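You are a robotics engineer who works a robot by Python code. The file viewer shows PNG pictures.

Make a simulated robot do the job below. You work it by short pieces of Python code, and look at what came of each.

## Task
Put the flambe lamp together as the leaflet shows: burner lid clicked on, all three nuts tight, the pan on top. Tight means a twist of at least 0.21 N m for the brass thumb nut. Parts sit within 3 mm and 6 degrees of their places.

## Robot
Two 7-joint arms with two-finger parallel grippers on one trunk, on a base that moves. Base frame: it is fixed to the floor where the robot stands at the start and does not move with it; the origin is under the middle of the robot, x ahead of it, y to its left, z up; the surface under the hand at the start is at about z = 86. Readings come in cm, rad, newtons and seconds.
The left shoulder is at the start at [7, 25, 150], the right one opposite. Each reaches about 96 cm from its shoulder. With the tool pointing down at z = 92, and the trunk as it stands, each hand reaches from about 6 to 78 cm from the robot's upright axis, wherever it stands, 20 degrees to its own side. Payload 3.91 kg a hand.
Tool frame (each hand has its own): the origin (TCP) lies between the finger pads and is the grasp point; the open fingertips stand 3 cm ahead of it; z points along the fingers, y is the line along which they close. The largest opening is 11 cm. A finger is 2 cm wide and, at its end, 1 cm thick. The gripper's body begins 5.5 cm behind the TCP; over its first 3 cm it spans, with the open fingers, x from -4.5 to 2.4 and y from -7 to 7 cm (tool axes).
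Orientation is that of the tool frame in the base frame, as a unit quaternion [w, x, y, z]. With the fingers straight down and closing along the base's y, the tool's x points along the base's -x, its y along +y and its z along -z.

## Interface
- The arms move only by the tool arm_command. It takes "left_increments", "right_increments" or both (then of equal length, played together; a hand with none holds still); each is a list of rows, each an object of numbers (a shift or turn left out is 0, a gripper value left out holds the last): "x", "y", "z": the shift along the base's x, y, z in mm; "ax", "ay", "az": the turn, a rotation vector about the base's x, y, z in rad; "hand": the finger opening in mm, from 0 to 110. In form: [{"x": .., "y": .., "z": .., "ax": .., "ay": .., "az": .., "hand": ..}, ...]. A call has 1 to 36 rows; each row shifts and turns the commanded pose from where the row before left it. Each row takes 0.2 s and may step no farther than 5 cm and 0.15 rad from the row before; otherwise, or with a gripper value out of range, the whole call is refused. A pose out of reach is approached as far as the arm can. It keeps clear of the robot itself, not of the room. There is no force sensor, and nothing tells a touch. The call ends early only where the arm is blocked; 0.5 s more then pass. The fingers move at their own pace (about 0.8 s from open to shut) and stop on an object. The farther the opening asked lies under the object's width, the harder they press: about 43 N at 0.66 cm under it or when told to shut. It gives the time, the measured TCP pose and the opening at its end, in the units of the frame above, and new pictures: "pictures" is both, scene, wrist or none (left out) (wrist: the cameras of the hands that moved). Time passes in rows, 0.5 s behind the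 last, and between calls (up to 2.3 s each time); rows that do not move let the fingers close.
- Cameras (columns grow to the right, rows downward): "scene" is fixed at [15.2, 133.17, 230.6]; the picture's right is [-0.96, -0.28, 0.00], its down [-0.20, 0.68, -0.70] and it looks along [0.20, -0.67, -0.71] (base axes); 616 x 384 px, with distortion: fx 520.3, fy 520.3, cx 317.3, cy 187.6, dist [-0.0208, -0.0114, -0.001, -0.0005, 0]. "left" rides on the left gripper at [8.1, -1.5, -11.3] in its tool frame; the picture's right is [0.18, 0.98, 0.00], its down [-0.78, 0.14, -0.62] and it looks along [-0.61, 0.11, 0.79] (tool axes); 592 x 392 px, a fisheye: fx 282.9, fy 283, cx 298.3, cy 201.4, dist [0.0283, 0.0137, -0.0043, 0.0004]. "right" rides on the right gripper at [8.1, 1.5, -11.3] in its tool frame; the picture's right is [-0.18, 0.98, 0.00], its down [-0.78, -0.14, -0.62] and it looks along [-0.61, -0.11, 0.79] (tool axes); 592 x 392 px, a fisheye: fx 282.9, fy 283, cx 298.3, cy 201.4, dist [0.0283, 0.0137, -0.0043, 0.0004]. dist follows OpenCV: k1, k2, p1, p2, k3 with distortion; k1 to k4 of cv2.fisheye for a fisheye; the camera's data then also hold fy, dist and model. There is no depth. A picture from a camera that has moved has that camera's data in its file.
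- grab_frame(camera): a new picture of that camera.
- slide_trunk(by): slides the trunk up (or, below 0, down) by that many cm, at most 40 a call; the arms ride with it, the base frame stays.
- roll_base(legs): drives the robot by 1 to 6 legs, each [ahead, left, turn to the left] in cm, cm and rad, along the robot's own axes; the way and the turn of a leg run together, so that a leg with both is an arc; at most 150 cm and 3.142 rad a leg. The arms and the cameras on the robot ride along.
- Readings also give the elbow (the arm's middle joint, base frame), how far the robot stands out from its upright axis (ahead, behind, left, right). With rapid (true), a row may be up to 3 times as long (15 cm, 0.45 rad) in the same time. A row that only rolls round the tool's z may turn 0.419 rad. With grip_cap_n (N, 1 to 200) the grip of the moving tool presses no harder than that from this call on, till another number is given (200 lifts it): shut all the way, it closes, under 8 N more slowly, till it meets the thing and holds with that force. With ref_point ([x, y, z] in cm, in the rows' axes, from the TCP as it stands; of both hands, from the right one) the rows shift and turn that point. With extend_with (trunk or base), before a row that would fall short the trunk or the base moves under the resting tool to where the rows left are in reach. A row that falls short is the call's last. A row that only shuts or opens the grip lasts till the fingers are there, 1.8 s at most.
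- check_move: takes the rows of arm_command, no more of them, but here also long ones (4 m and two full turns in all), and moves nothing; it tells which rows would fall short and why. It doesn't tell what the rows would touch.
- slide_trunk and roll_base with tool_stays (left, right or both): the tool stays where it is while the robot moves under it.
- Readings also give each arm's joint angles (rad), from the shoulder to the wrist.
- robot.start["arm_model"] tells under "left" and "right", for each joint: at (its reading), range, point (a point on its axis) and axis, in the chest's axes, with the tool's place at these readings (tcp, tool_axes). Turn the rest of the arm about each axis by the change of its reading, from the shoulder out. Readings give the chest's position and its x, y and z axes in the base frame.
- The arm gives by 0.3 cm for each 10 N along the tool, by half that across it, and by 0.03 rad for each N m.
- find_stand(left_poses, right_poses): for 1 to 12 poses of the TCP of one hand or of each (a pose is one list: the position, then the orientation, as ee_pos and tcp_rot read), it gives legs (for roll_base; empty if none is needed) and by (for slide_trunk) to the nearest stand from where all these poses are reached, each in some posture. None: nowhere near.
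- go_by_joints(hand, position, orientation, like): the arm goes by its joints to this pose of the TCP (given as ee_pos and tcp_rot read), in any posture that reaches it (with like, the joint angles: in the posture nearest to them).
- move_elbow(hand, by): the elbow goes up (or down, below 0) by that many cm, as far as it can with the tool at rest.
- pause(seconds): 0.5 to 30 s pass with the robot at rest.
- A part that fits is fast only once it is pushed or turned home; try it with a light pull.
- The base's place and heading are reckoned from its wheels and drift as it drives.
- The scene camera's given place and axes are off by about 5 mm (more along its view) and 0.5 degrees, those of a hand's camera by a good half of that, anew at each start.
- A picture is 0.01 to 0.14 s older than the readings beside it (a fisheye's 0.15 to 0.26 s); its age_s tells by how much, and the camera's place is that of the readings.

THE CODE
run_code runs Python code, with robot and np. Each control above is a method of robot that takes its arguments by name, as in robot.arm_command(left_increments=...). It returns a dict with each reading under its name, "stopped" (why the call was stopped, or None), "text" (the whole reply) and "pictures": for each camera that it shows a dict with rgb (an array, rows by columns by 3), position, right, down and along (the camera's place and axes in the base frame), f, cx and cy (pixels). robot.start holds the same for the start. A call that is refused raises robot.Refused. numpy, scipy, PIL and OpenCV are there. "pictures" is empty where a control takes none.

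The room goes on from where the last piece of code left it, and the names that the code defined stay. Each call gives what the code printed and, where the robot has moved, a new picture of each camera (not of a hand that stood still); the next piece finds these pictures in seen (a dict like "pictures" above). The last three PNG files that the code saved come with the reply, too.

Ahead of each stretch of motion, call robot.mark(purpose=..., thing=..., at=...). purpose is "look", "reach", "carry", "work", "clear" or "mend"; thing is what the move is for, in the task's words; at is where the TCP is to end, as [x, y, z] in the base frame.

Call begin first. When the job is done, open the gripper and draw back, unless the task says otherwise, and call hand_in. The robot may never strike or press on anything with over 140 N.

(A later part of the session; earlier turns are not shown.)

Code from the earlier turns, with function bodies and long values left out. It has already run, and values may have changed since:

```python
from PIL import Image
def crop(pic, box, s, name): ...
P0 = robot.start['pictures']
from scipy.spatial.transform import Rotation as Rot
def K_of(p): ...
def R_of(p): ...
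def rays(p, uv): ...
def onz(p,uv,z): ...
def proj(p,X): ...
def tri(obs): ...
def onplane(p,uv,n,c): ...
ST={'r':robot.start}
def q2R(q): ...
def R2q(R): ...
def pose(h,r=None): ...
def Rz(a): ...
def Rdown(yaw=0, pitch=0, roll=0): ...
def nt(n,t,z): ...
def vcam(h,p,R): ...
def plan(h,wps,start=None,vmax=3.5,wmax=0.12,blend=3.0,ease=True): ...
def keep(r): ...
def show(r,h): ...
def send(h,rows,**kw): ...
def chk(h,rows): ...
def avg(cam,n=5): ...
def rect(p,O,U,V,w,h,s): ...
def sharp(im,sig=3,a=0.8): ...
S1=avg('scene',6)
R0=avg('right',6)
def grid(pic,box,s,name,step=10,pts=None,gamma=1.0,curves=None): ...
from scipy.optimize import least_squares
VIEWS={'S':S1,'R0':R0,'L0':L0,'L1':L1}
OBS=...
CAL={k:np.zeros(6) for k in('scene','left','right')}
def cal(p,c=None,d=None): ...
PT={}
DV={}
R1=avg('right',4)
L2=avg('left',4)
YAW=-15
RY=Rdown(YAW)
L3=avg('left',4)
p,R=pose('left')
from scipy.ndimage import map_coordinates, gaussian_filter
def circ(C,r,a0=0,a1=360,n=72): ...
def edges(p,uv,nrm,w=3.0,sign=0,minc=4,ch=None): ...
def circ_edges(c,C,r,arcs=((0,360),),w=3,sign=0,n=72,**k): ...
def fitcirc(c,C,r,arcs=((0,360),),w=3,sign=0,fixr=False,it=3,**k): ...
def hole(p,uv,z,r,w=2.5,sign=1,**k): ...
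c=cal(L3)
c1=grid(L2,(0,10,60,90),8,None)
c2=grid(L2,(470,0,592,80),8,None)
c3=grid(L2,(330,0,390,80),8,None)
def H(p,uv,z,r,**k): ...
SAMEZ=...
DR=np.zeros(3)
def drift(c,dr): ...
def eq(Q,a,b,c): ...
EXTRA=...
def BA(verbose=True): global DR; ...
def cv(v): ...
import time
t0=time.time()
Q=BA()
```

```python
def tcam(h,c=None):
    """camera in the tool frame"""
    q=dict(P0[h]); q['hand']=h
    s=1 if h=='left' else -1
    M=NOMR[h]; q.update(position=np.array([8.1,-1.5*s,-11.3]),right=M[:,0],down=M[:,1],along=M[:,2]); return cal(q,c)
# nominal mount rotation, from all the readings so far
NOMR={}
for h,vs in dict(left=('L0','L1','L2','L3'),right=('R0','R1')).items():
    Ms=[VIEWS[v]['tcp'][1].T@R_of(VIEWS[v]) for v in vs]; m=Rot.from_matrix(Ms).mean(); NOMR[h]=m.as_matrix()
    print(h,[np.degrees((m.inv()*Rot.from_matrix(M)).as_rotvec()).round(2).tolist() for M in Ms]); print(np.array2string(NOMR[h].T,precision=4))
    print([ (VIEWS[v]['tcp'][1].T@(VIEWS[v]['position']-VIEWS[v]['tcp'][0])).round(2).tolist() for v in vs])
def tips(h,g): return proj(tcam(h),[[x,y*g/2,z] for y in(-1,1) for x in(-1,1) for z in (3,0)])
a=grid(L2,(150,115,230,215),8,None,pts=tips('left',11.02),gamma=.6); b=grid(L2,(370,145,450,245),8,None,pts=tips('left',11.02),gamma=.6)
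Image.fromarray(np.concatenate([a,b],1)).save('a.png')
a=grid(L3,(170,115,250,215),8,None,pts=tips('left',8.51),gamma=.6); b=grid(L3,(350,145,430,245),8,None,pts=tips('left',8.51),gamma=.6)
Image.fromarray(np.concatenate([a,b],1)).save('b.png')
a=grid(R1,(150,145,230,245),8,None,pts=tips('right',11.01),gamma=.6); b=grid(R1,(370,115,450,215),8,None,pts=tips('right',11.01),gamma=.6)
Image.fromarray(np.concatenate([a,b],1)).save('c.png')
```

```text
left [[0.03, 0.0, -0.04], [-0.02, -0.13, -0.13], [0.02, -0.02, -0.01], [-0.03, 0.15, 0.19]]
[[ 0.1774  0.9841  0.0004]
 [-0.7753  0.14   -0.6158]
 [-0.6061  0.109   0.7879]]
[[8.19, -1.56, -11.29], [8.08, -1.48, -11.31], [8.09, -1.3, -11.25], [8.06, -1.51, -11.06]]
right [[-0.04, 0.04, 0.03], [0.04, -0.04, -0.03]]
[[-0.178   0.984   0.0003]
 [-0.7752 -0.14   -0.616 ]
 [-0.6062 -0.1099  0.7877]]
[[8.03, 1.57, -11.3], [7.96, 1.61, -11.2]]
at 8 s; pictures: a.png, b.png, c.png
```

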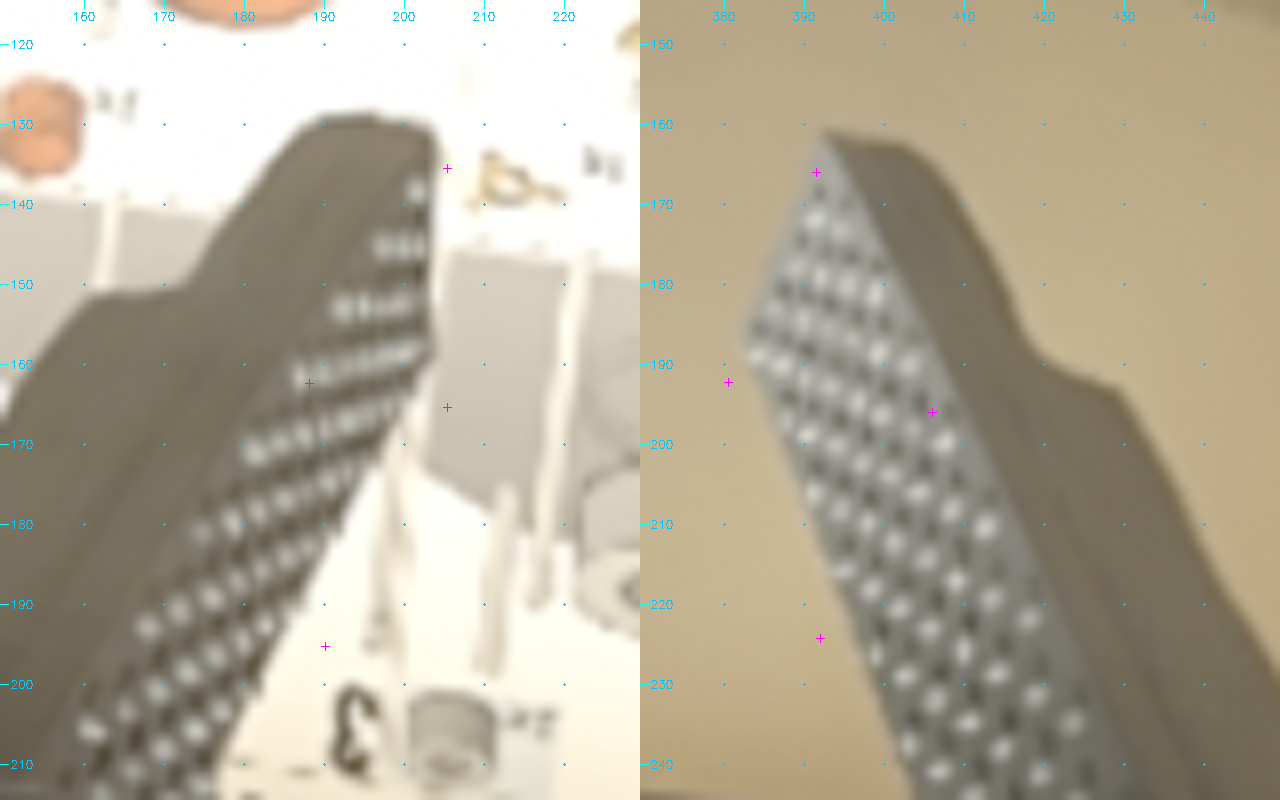

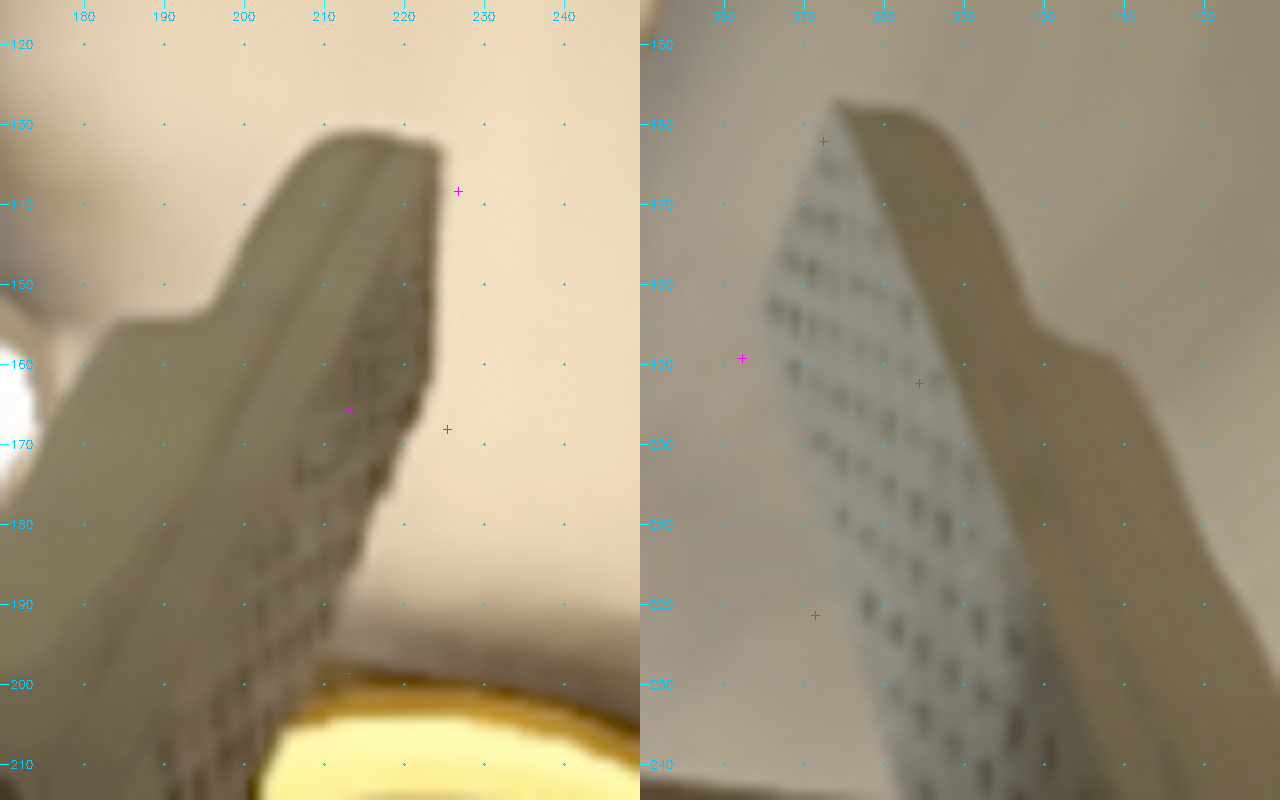

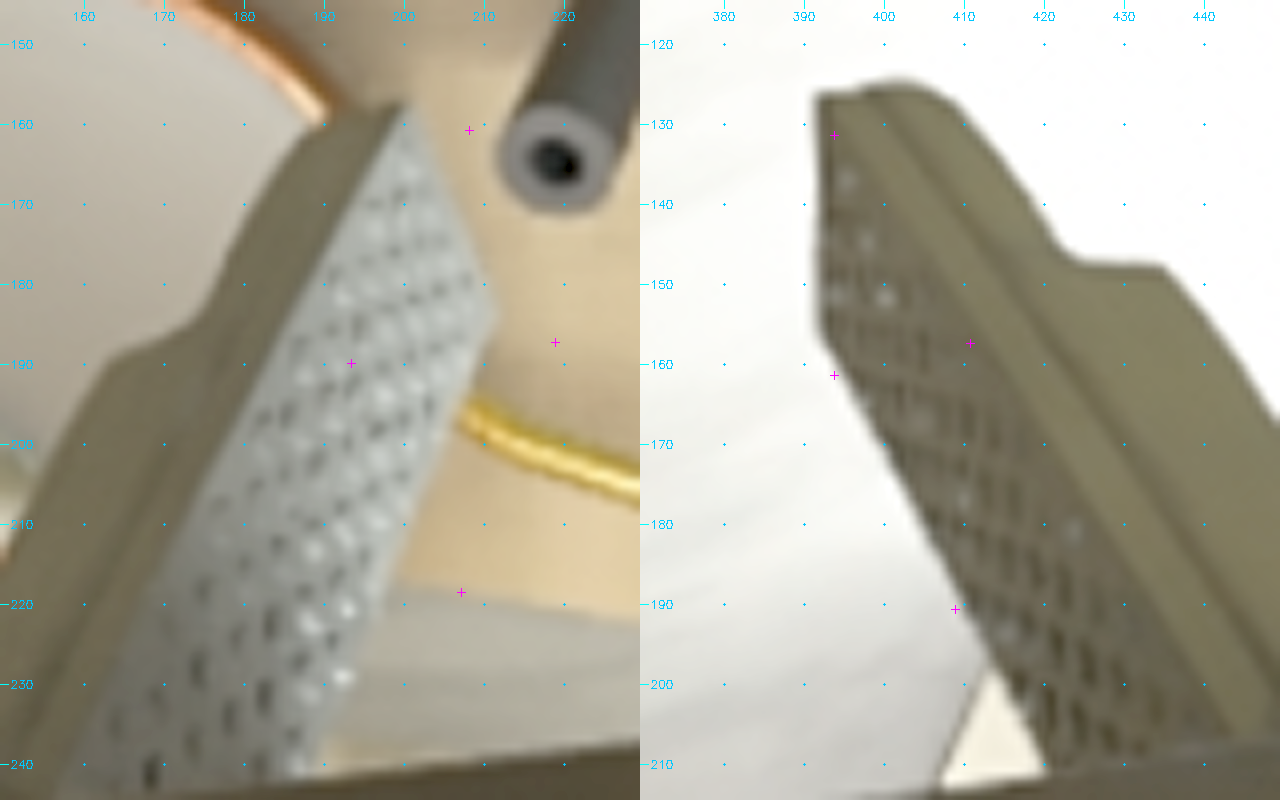

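```python
def blob(p,uv,r=5,dark=False):
    im=p['rgb'].astype(float).mean(-1); u,v=uv
    for _ in range(6):
        yy,xx=np.mgrid[int(v)-r-2:int(v)+r+3,int(u)-r-2:int(u)+r+3]; m=(xx-u)**2+(yy-v)**2<=r*r
        a=im[yy,xx]; a=-a if dark else a; w=np.clip(a-np.percentile(a[m],40),0,None)*m
        u,v=(w*xx).sum()/w.sum(),(w*yy).sum()/w.sum()
    return (round(u,2),round(v,2))
scl=[(147,233.5),(219,245.5),(397.5,267),(453.5,271)]; scr=[(137,265),(192,261),(374,240.5),(449.5,228)]
A=np.concatenate([grid(L2,(int(u)-12,int(v)-12,int(u)+12,int(v)+12),14,None,step=5,gamma=.6) for u,v in scl],1)
B=np.concatenate([grid(R1,(int(u)-12,int(v)-12,int(u)+12,int(v)+12),14,None,step=5,gamma=.6) for u,v in scr],1)
Image.fromarray(np.concatenate([A,B],0)).save('a.png')
print([blob(L2,u,3,True) for u in scl],[blob(R1,u,3,True) for u in scr])
```

```text
[(np.float64(145.92), np.float64(232.63)), (np.float64(218.26), np.float64(244.98)), (np.float64(397.23), np.float64(266.25)), (np.float64(453.36), np.float64(270.05))] [(np.float64(135.84), np.float64(264.45)), (np.float64(191.57), np.float64(260.49)), (np.float64(373.95), np.float64(239.6)), (np.float64(449.03), np.float64(227.42))]
at 8 s; pictures: a.png
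```

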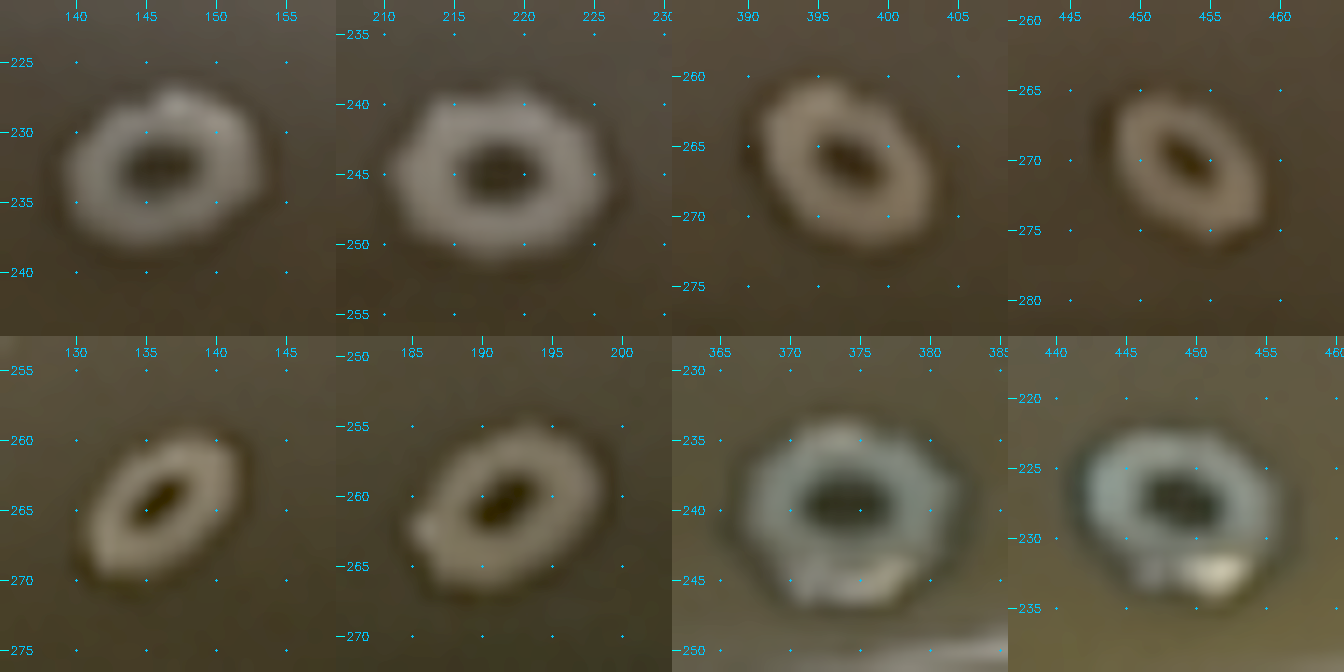

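```python
SCR={'left':[blob(L2,u,3,True) for u in scl],'right':[blob(R1,u,3,True) for u in scr]}
TIPS=[('left',11.02,[(204.0,130.6),(203.4,160.3),(392.3,160.5),(382.3,186.3)]),
      ('left',8.51,[(224.8,132.6),(223.2,162.5),(373.8,156.9),(364.3,183.8)]),
      ('right',11.01,[(200.3,156.6),(211.6,183.6),(391.4,126.0),(391.6,156.3)])]
# g: tip z, tip x centre, half width, pad offset, screw x, z, y1, y2
def gres(C,g):
    out=[]
    for h,w,uv in TIPS:
        X=[[g[1]+sx*g[2],sy*(w/2+g[3]),g[0]] for sy in(-1,1) for sx in(1,-1)]
        out.append((proj(tcam(h,C[h]),X)-uv).ravel()/0.5)
    for h,uv in SCR.items():
        X=[[g[4],y,g[5]] for y in(-g[6],-g[7],g[7],g[6])]
        out.append((proj(tcam(h,C[h]),X)-np.array(uv)).ravel()/0.2)
    out.append((g[:4]-[3,0,1,0])/[.08,.05,.08,.08])
    return np.concatenate(out)
g0=np.array([3,0,1,0,1.5,-6.5,5.3,2.7])
def f(x): return np.r_[gres({'left':x[:6],'right':x[6:12]},x[12:]),x[:6]/[.25,.25,.35,.005,.005,.005],x[6:12]/[.25,.25,.35,.005,.005,.005]]
s=least_squares(f,np.r_[np.zeros(12),g0]); print(s.x[:3],np.degrees(s.x[3:6]),s.x[6:9],np.degrees(s.x[9:12]),s.x[12:]); print(s.fun.round(1))
G0=s.x[12:].copy()
PT['g1']=G0[:3].copy(); PT['g2']=G0[3:6].copy(); PT['g3']=np.r_[G0[6:],0]
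OBS['_a']={}; OBS['_b']={}
```

```text
[0.1  0.14 0.02] [ 0.03 -0.15 -0.17] [0.07 0.3  0.19] [-0.1   0.11 -0.04] [ 3.02  0.02  0.98  0.1   2.38 -6.42  4.58  2.51]
[-0.7 -1.3  0.4 -1.3  1.2  0.8 -0.3  1.7  0.4  0.1  0.9 -0.2  0.1  0.3 -0.8  0.4  0.9  0.6  0.1 -0.2  0.1 -0.1  0.1 -0.3 -0.3  0.5  0.1  0.5 -0.1
 -0.7 -0.1 -0.5 -0.6  0.   0.2  0.1  0.5 -0.  -0.6 -0.   0.2  0.3 -0.2  1.2  0.4  0.6  0.1  0.1 -0.5 -0.6  0.3  1.2  0.6 -0.3  0.4 -0.1]
at 8 s; pictures: none, as the robot has not moved
```

```python
for k in('g1','g2','g3'): PT.pop(k)
OBS.pop('_a');OBS.pop('_b')
FROZEN=set()
def BA(verbose=True,nfev=20):
    global DR,G0
    names=sorted({n for o in OBS.values() for n in o if sum(n in oo for oo in OBS.values())>=2})
    for n in names:
        if n not in PT: PT[n]=tri([(cal(VIEWS[v]),o[n]) for v,o in OBS.items() if n in o])[0]
    hv=[v for v in OBS if 'hand' in VIEWS[v]]; ck=list(CAL)
    x0=np.r_[np.concatenate([CAL[k] for k in ck]),np.concatenate([DV.get(v,np.zeros(6)) for v in hv]),np.concatenate([PT[n] for n in names]),G0,DR]
    def un(x):
        C={k:x[6*i:6*i+6] for i,k in enumerate(ck)}; D={v:x[18+6*i:24+6*i] for i,v in enumerate(hv)}
        Q=dict(zip(names,x[18+6*len(hv):-11].reshape(-1,3))); return C,D,Q,x[-11:-3],x[-3:]
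    cache={}
    def res(x,split=False):
        C,D,Q,g,dr=un(x); out=[]; det={}
        for v,o in OBS.items():
            ns=[n for n in o if n in Q]
            if not ns: continue
            hk=VIEWS[v].get('hand','scene'); X=np.array([Q[n] for n in ns])
            key=np.r_[C[hk],D.get(v,[]),X.ravel(),dr].tobytes()
            if (v,key) not in cache:
                c=cal(VIEWS[v],C[hk],D.get(v))
                if VIEWS[v].get('old'): c=drift(c,dr)
                cache[v,key]=proj(c,X)-np.array([o[n] for n in ns])
            e=cache[v,key]; det[v]=dict(zip(ns,e)); out.append(e.ravel()/(0.3 if v[0]=='S' else 0.35))
        for k in ck: out.append(C[k]/(np.r_[.5,.5,.8,.009,.009,.009] if k=='scene' else np.r_[.25,.25,.35,.005,.005,.005]))
        for v in hv: out.append(D[v]/np.r_[.07,.07,.07,.002,.002,.002])
        out.append(dr/[.4,.4,.008])
        key=np.r_[C['left'],C['right'],g].tobytes()
        if key not in cache: cache[key]=np.r_[gres(C,g),(g[4]-2.41)/0.04]
        out.append(cache[key])
        for gg in SAMEZ:
            z=np.array([Q[n][2] for n in gg if n in Q])
            if len(z)>1: out.append((z-z.mean())/0.02)
        out+= [np.atleast_1d(f(Q,C)) for f in EXTRA]
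        return det if split else np.concatenate(out)
    s=least_squares(res,x0,loss='soft_l1',f_scale=2.0,x_scale='jac',max_nfev=nfev,ftol=1e-5); C,D,Q,G0,DR=un(s.x); CAL.update(C); PT.update(Q); DV.update(D)
    if verbose:
        sd=np.sqrt(np.diag(np.linalg.pinv(s.jac.T@s.jac)))
        for i,k in enumerate(ck): print(k,C[k][:3],np.degrees(C[k][3:]),'sd',sd[6*i:6*i+3],np.degrees(sd[6*i+3:6*i+6]))
        print('drift',DR[:2],np.degrees(DR[2]),'G',G0)
        for v,d in res(s.x,True).items():
            if d: print(v,'rms %.2f'%np.sqrt(np.mean(np.square(list(d.values())))),{n:e.round(1).tolist() for n,e in d.items() if np.abs(e).max()>0.8}, *((D[v][:3],np.degrees(D[v][3:])) if v in D else ''))
    return Q
Q=BA()
for n,x in Q.items(): print(n,x,end='; ')
print(); print('centre',(Q['Ab']+Q['Bb']+Q['Cb'])/3, np.linalg.norm(Q['Ab']-Q['Bb'])/3**.5, np.linalg.norm(Q['th1']-Q['th2'])/3**.5)
print(fitcirc(cv('L3'),PT['tank'],2.85,w=4,sign=-1)[:2],fitcirc(cal(L3),PT['tank'],2.85,w=4,sign=-1)[:2])
```

```text
scene [ 0.   -0.31 -0.29] [-0.66 -0.1   0.28] sd [0.36 0.38 0.34] [0.11 0.11 0.1 ]
left [ 0.11  0.11 -0.05] [-0.07 -0.17 -0.2 ] sd [0.02 0.06 0.12] [0.12 0.07 0.04]
right [0.08 0.28 0.13] [-0.15  0.07 -0.04] sd [0.02 0.06 0.12] [0.13 0.09 0.04]
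drift [ 0.04 -0.12] -0.1063649284466453 G [ 3.03  0.03  0.99  0.12  2.41 -6.44  4.61  2.53]
S rms 0.30 {'lFR': [0.2, -1.2]}
R0 rms 0.11 {} [-0.05 -0.06  0.  ] [-0.05  0.06  0.05]
L0 rms 0.25 {} [ 0.03  0.05 -0.04] [-0.   -0.1   0.09]
L1 rms 0.13 {} [ 0.02  0.   -0.08] [ 0.08  0.06 -0.  ]
R1 rms 0.20 {} [0.01 0.04 0.05] [-0.07 -0.02 -0.04]
L2 rms 0.20 {} [ 0.01 -0.01 -0.01] [-0.05  0.01  0.  ]
L3 rms 0.14 {} [-0.02 -0.02  0.08] [-0.17  0.01 -0.02]
Ab [52.25 16.67 87.29]; At [ 52.25  16.67 101.36]; Bb [63.59  5.52 87.3 ]; Bt [ 63.59   5.52 101.33]; Cb [48.26  1.27 87.3 ]; bk1 [ 64.23 -30.44  92.91]; bk2 [ 62.09 -35.84  92.91]; bk3 [ 59.9  -41.21  92.92]; collar [ 49.44 -25.11  89.16]; cu1 [ 58.63 -28.22  91.79]; cu2 [ 56.46 -33.6   91.8 ]; cu3 [ 54.32 -38.98  91.8 ]; lBL [88.95 53.12 86.64]; lFL [53.2  65.36 86.64]; lFR [41.65 31.51 86.63]; leaf [83.26 27.46 86.51]; lid [ 42.31 -39.44  88.77]; nut1 [ 71.65 -31.2   88.28]; nut2 [ 76.31 -33.69  88.28]; nut3 [ 48.55 -43.25  88.28]; rBL [ 79.99 -32.05  86.64]; rFL [ 45.03 -17.86  86.63]; sp1 [82.47 44.63 88.91]; sp3 [72.06 56.68 88.91]; tank [59.78 56.85 90.36]; th1 [47.31 40.2  89.14]; th2 [63.   43.26 89.14]; th3 [57.81 28.14 89.14]; ts1 [51.62 33.33 89.14]; ts2 [54.91 42.96 89.14]; ts3 [61.63 35.26 89.14]; wick [ 45.6  -55.09  91.99]; 
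centre [54.7   7.82 87.3 ] 9.185248157522993 9.229091252482018
(array([59.8 , 56.83, 90.36]), np.float64(2.842347905303484)) (array([59.79, 56.92, 90.36]), np.float64(2.8308481547421307))
at 8 s; pictures: none, as the robot has not moved
```

```python
def campose(p):
    h=p['hand']; R=R_of(p)@NOMR[h].T
    return np.array(p['position'])-R@np.array([8.1,-1.5 if h=='left' else 1.5,-11.3]),R
def est(p):
    a,Ra=p['tcp']; b,Rb=campose(p); return (a+b)/2,Rot.from_matrix([Ra,Rb]).mean().as_matrix()
CMD={'left':est(L3),'right':est(R1)}; GR={'left':85.,'right':110.}
HIST=[]
def apply_rows(h,rows):
    p,R=CMD[h]; p=p.copy()
    for w in rows:
        p=p+np.array([w.get('x',0),w.get('y',0),w.get('z',0)])/10
        R=Rot.from_rotvec([w.get('ax',0),w.get('ay',0),w.get('az',0)]).as_matrix()@R
        if 'hand' in w: GR[h]=w['hand']
    CMD[h]=(p,R)
def P(h,wps,**k): return plan(h,wps,start=CMD[h],**k)
def endof(h,rows):
    sv=CMD[h],GR[h]; apply_rows(h,rows); e=CMD[h]; CMD[h],GR[h]=sv; return e
def seq(h,*parts):
    """parts: (waypoints, kwargs) or a list of ready rows"""
    rows=[]
    for pt in parts:
        if isinstance(pt,tuple): rows+=plan(h,pt[0],start=endof(h,rows),**(pt[1] if len(pt)>1 else {}))
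        else: rows+=pt
    return rows
def rvd(Ra,Rb): return np.degrees(Rot.from_matrix(Ra@Rb.T).as_rotvec())
def report(h,r):
    p,R=pose(h,r); print(h,'t',r['time'],'cmd',CMD[h][0],'meas-cmd',p-CMD[h][0],rvd(R,CMD[h][1]),'grip',r[h+'_gripper_width'],'stopped',r['stopped'])
    print('   j',r[h+'_joint angles'],'elbow',r[h+'_elbow'],'chest z',r['chest position'][2])
def run(h,rows,**kw):
    for i in range(0,len(rows),36):
        r=keep(robot.arm_command(**{h+'_increments':rows[i:i+36]},**kw)); apply_rows(h,rows[i:i+36])
        if r['stopped']: print(r['text']); CMD[h]=pose(h,r); break
    report(h,r); return r
def run2(lrows,rrows,**kw):
    n=max(len(lrows),len(rrows)); lrows=lrows+[{'x':0}]*(n-len(lrows)); rrows=rrows+[{'x':0}]*(n-len(rrows))
    for i in range(0,n,36):
        r=keep(robot.arm_command(left_increments=lrows[i:i+36],right_increments=rrows[i:i+36],**kw)); apply_rows('left',lrows[i:i+36]); apply_rows('right',rrows[i:i+36])
        if r['stopped']: print(r['text']); CMD['left']=pose('left',r); CMD['right']=pose('right',r); break
    report('left',r); report('right',r); return r
def snap(h,name,n=4):
    p=avg(h,n); p['cmd']=CMD[h]; p['j']=ST['r'][h+'_joint angles']; VIEWS[name]=p; b,Rb=campose(p)
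    print(name,'cam-cmd',b-CMD[h][0],rvd(Rb,CMD[h][1])); HIST.append(name); return p
robot.mark(purpose='reach',thing='burner tank',at=[59.8,56.88,91.6])
r=run('left',seq('left',([((59.8,56.88,91.6),RY,72)],dict(vmax=2.5)),[{'hand':49}]))
L4=snap('left','L4')
c=cal(L4); C,rr,E,e=fitcirc(c,PT['tank'],1.13,w=5,sign=1); print(C,rr,e)
grid(L4,(180,70,420,260),5,'a.png',curves=[E])
```

```text
left t 9.8 cmd [59.8  56.88 91.6 ] meas-cmd [ 0.09 -0.14 -0.02] [0.36 0.07 0.3 ] grip 4.89 stopped None
   j [0.733, 0.85, -1.26, 1.168, 1.183, -1.054, 0.077] elbow [28.89, 65.35, 129.6] chest z 150.06
L4 cam-cmd [ 0.1  -0.12  0.  ] [0.29 0.03 0.28]
[55.87 56.34 90.36] 5.233024517433904 0.0037945803374190845
at 10 s; pictures: scene, left, a.png
```

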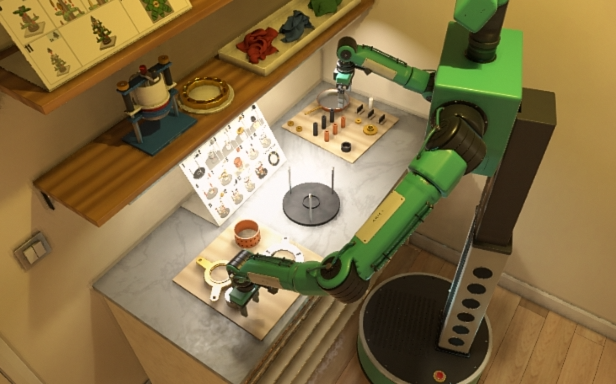

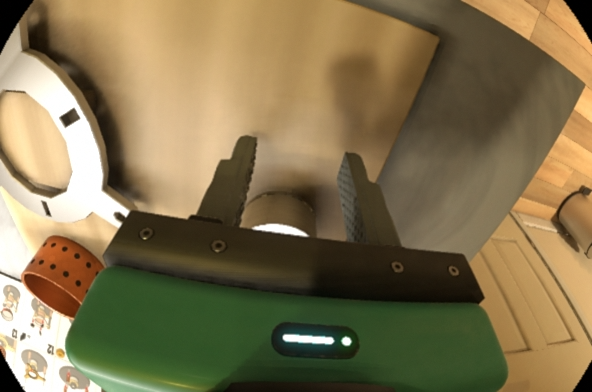

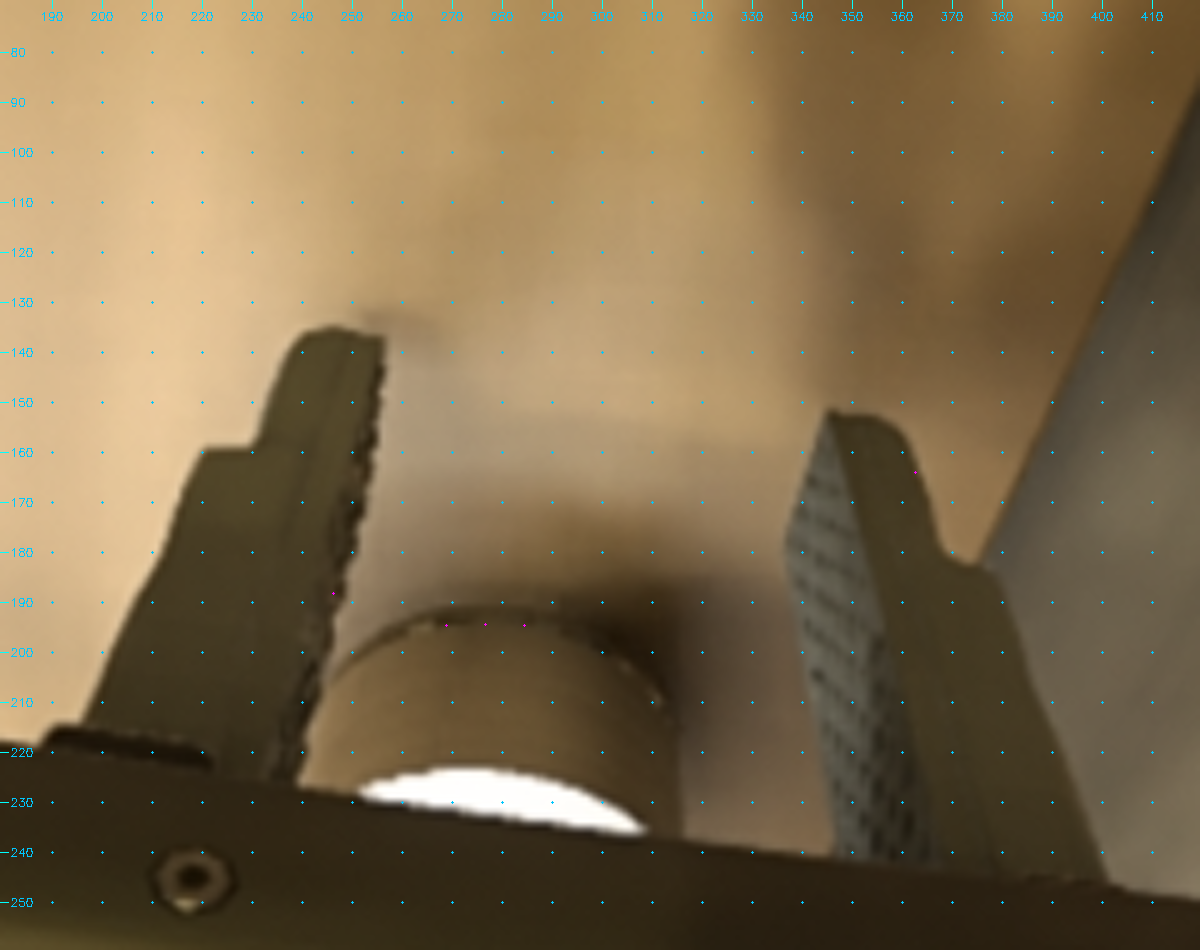

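```python
c=cal(L4)
print('top edge',onz(c,[(252,228),(274,223.3),(295,227.5),(309,236)],90.36))
print('bottom edge',onz(c,[(248,203),(277,191),(300,197),(314,213)],86.64))
print(pose('left'))
S2=avg('scene',4)
a=grid(S1,(190,245,290,330),8,None); b=grid(S2,(190,245,290,330),8,None,pts=proj(cal(S2),[PT['tank'],pose('left')[0]+[0,0,-3]]))
Image.fromarray(np.concatenate([a,b],1)).save('a.png')
grid(L4,(0,0,592,300),2.6,'b.png',step=20,pts=proj(c,[PT[n] for n in ('tank','th1','th2','ts1','ts2','ts3','sp3','lFL')]),curves=[proj(c,circ(PT['tank']-[0,0,3.72],2.85))])
```

```text
top edge [[63.48 53.62 90.36]
 [63.18 55.05 90.36]
 [63.63 56.29 90.36]
 [64.43 57.11 90.36]]
bottom edge [[64.38 52.68 86.64]
 [63.46 54.98 86.64]
 [64.12 56.58 86.64]
 [65.73 57.53 86.64]]
(array([59.89, 56.74, 91.58]), array([[-0.97,  0.25, -0.  ],
       [ 0.25,  0.97,  0.01],
       [ 0.  ,  0.01, -1.  ]]))
at 10 s; pictures: a.png, b.png
```

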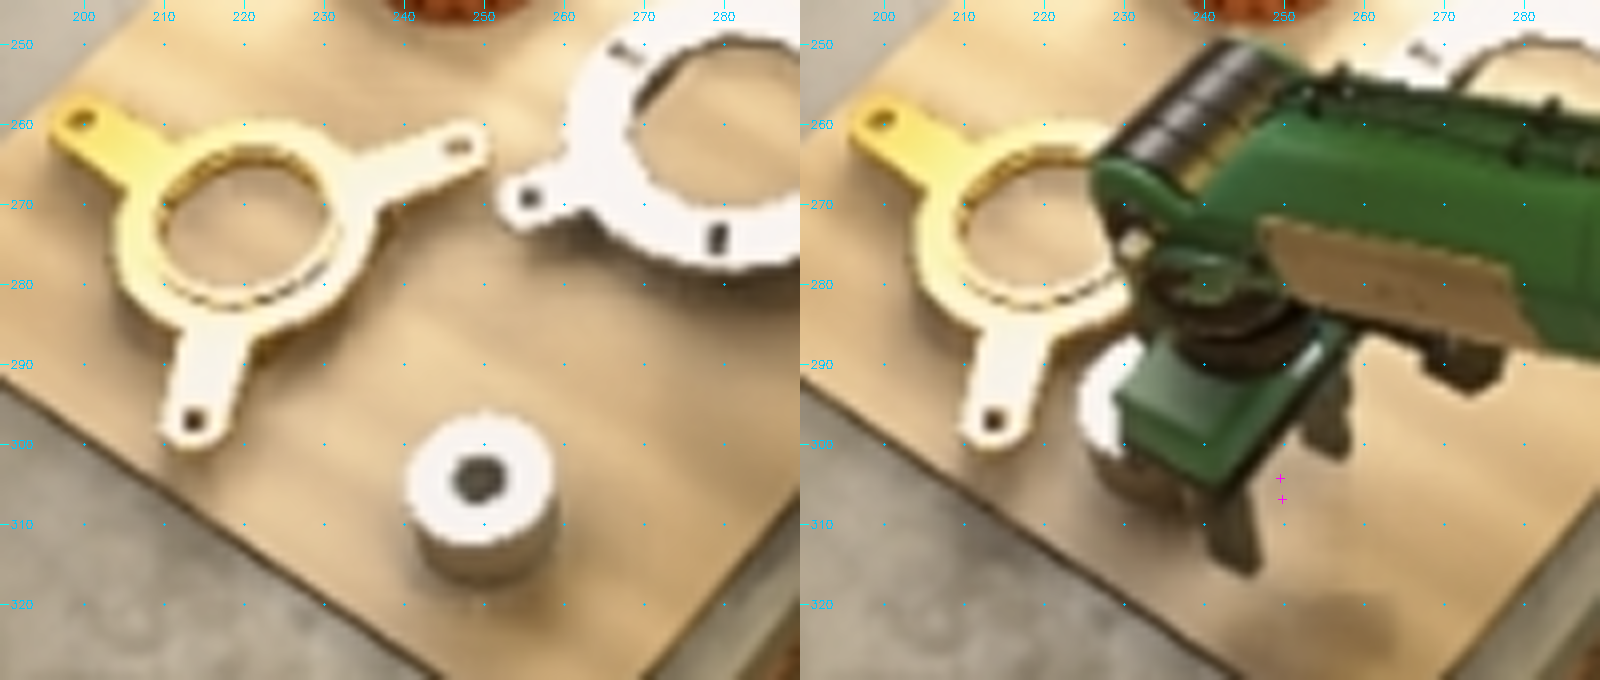

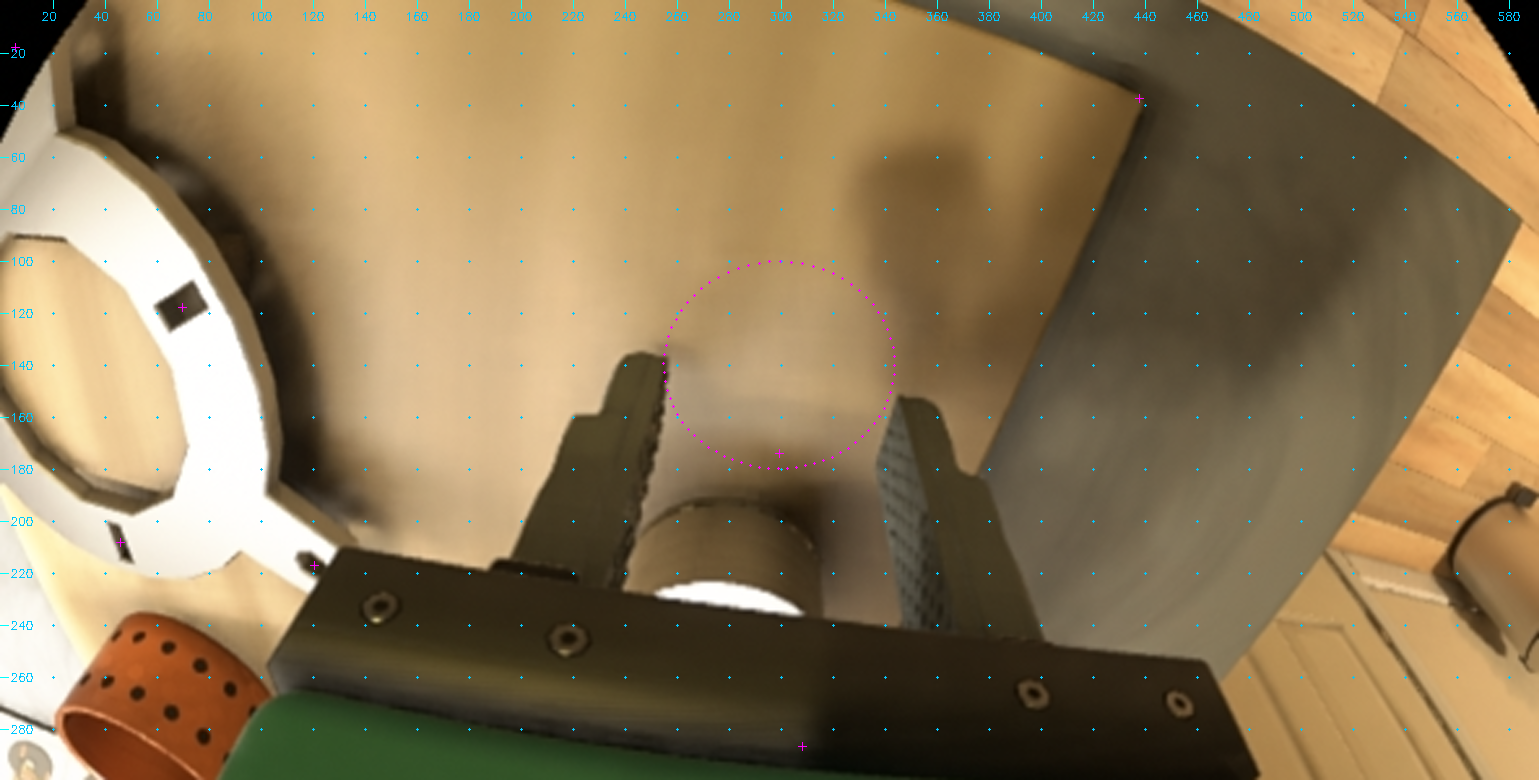

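```python
c=cal(L4)
C,rr,E,e=fitcirc(c,(66.0,54.7,90.36),2.84,arcs=((130,200),),w=4,sign=-1,fixr=True,n=200); print(C,e,len(E))
tk=C.copy()
robot.mark(purpose='mend',thing='burner tank',at=[tk[0],tk[1],90.7])
tg=np.array([tk[0]-0.08,tk[1]+0.12,90.7])
r=run('left',seq('left',[{'hand':78}],([(tg,RY)],dict(vmax=2.0))))
L5=snap('left','L5')
c=cal(L5); C,rr,E,e=fitcirc(c,tk,1.13,w=6,sign=1); print(C,rr,e)
p,R=campose(L5); print('in tool',R.T@(C-p))
grid(L5,(180,70,420,260),5,'a.png',curves=[E,proj(c,circ(C,2.84)),proj(c,circ(C-[0,0,3.72],2.84))])
```

```text
[66.02 54.75 90.36] 0.007318098322012023 38
left t 11.6 cmd [65.94 54.87 90.7 ] meas-cmd [-0.06 -0.03  0.04] [ 0.34 -0.04  0.3 ] grip 7.78 stopped None
   j [0.806, 0.675, -1.239, 0.906, 1.196, -1.077, -0.033] elbow [33.49, 59.88, 128.24] chest z 150.06
L5 cam-cmd [-0.02  0.    0.02] [ 0.21 -0.04  0.16]
[66.13 54.85 90.36] 1.153439784856091 0.007704041050272226
in tool [-0.2   0.03  0.36]
at 12 s; pictures: scene, left, a.png
```

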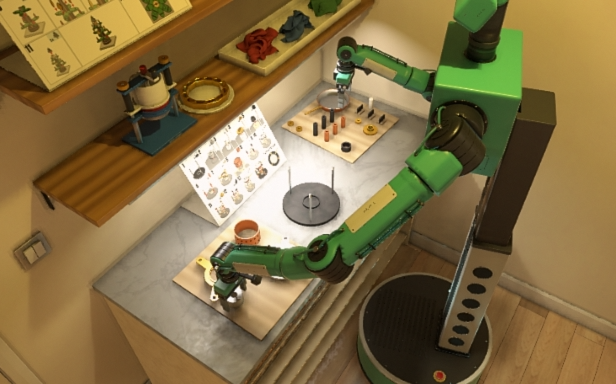

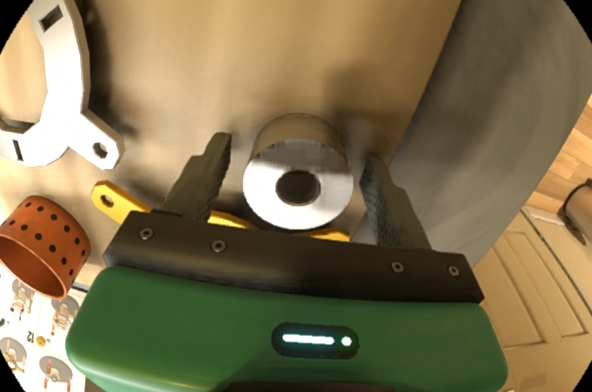

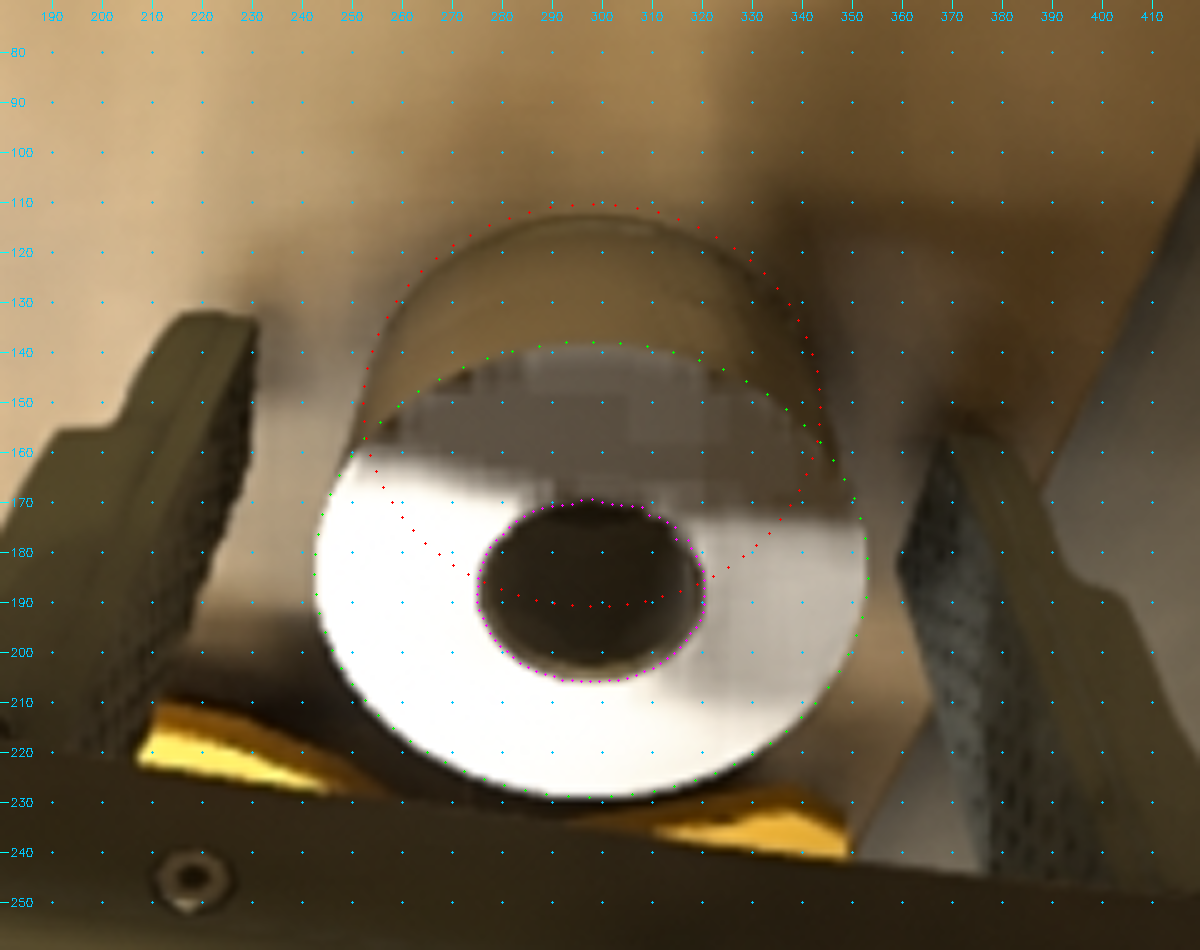

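```python
robot.mark(purpose='reach',thing='burner tank',at=[66.1,54.83,90.7])
r=run('left',[{'x':1.7,'y':-0.4,'hand':64},{'hand':0},{'x':0}],grip_cap_n=7.5)
L6=snap('left','L6')
c=cal(L6); C,rr,E,e=fitcirc(c,C,1.13,w=6,sign=1); print(C,rr,e)
p,R=campose(L6); print('in tool',R.T@(C-p))
grid(L6,(180,70,420,260),5,'a.png',curves=[E,proj(c,circ(C,2.84)),proj(c,circ(C-[0,0,3.72],2.84))])
```

```text
left t 13.7 cmd [66.11 54.83 90.7 ] meas-cmd [-0.02 -0.14  0.09] [-0.03 -0.23  0.18] grip 5.54 stopped None
   j [0.806, 0.67, -1.234, 0.894, 1.201, -1.075, -0.044] elbow [33.91, 59.81, 127.91] chest z 150.06
L6 cam-cmd [ 0.12 -0.1  -0.02] [-0.06 -0.21  0.27]
[66.06 54.76 90.36] 1.156989889802517 0.008811749498373267
in tool [ 0.17 -0.01  0.32]
at 14 s; pictures: scene, left, a.png
```

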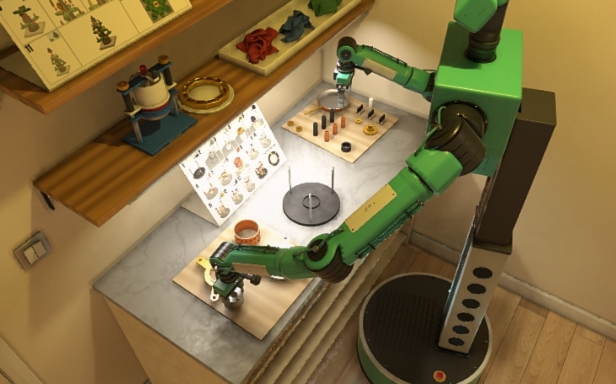

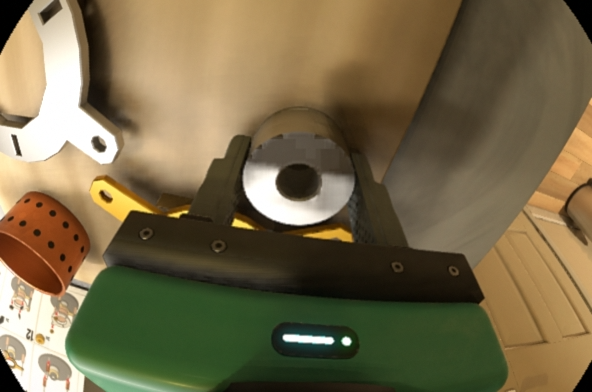

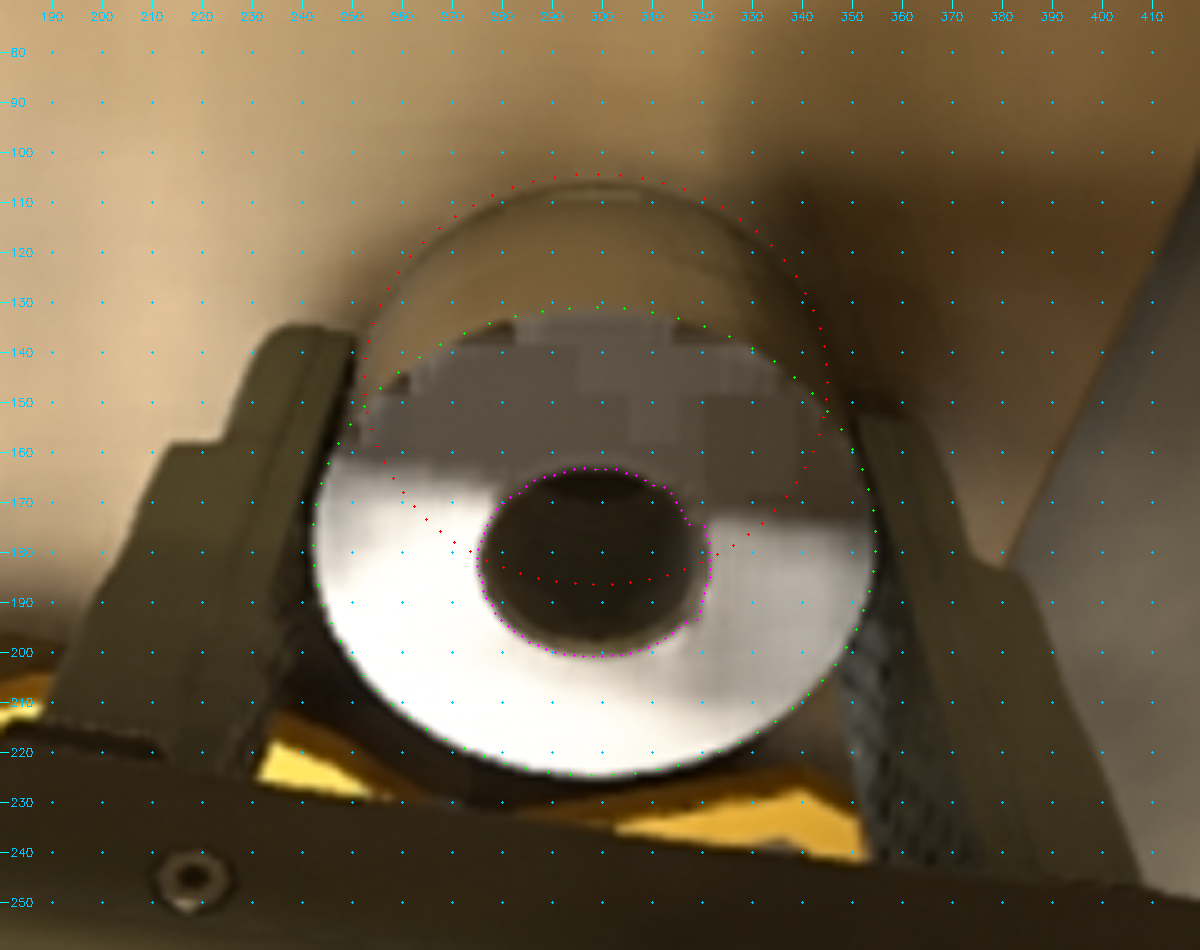

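```python
robot.mark(purpose='carry',thing='burner tank',at=[54.8,7.8,91.4])
p0=CMD['left'][0]
r=run('left',P('left',[(p0+[0,0,2.5],RY)],vmax=2),grip_cap_n=12)
L7=snap('left','L7',2)
def intool(p,C,r,**k):
    """circle, square to the tool's z, fitted in the tool frame"""
    c=tcam(p['hand']); c['rgb']=p['rgb']; return fitcirc(c,C,r,**k)
C,rr,E,e=intool(L7,(0.17,0,0.32),1.15,w=5,sign=1); print(C,rr,e)
if abs(C[0]-0.17)<0.25 and e<0.03 and r['left_gripper_width']>5.3:
    r=run('left',P('left',[((64,48,105),RY),((55.5,12,108.5),RY),((54.85,7.8,106.5),RY)],blend=7))
    L8=snap('left','L8')
    C,rr,E,e=intool(L8,C,1.15,w=5,sign=1); print(C,rr,e)
    c=cal(L8); ctr=(PT['Ab']+PT['Bb']+PT['Cb'])/3
    grid(L8,(170,0,440,240),5,'a.png',pts=proj(c,[PT['Ab'],PT['Bb'],PT['Cb'],PT['At'],PT['Bt'],PT['Cb']+[0,0,14.05]]),curves=[proj(c,circ(ctr+[0,0,.6],3.0))])
```

```text
left t 14.6 cmd [66.11 54.83 93.2 ] meas-cmd [0.07 0.09 0.06] [ 0.07 -0.36  0.18] grip 5.54 stopped None
   j [0.838, 0.724, -1.262, 0.99, 1.215, -1.108, 0.005] elbow [33.34, 61.65, 129.4] chest z 149.78
L7 cam-cmd [ 0.04 -0.   -0.07] [ 0.02 -0.21  0.23]
[ 0.17 -0.    0.32] 1.156488775824442 0.007896668658605499
left t 19.2 cmd [ 54.85   7.8  106.5 ] meas-cmd [ 0.01 -0.25  0.19] [ 0.08 -0.24  0.07] grip 5.54 stopped None
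   j [0.932, 0.202, -1.382, 1.536, 0.939, -1.58, 1.009] elbow [41.83, 42.73, 126.82] chest z 149.78
L8 cam-cmd [-0.03 -0.23 -0.03] [ 0.   -0.18  0.25]
[ 0.17 -0.    0.32] 1.1449036679462499 0.011888469350674002
at 19 s; pictures: scene, left, a.png
```

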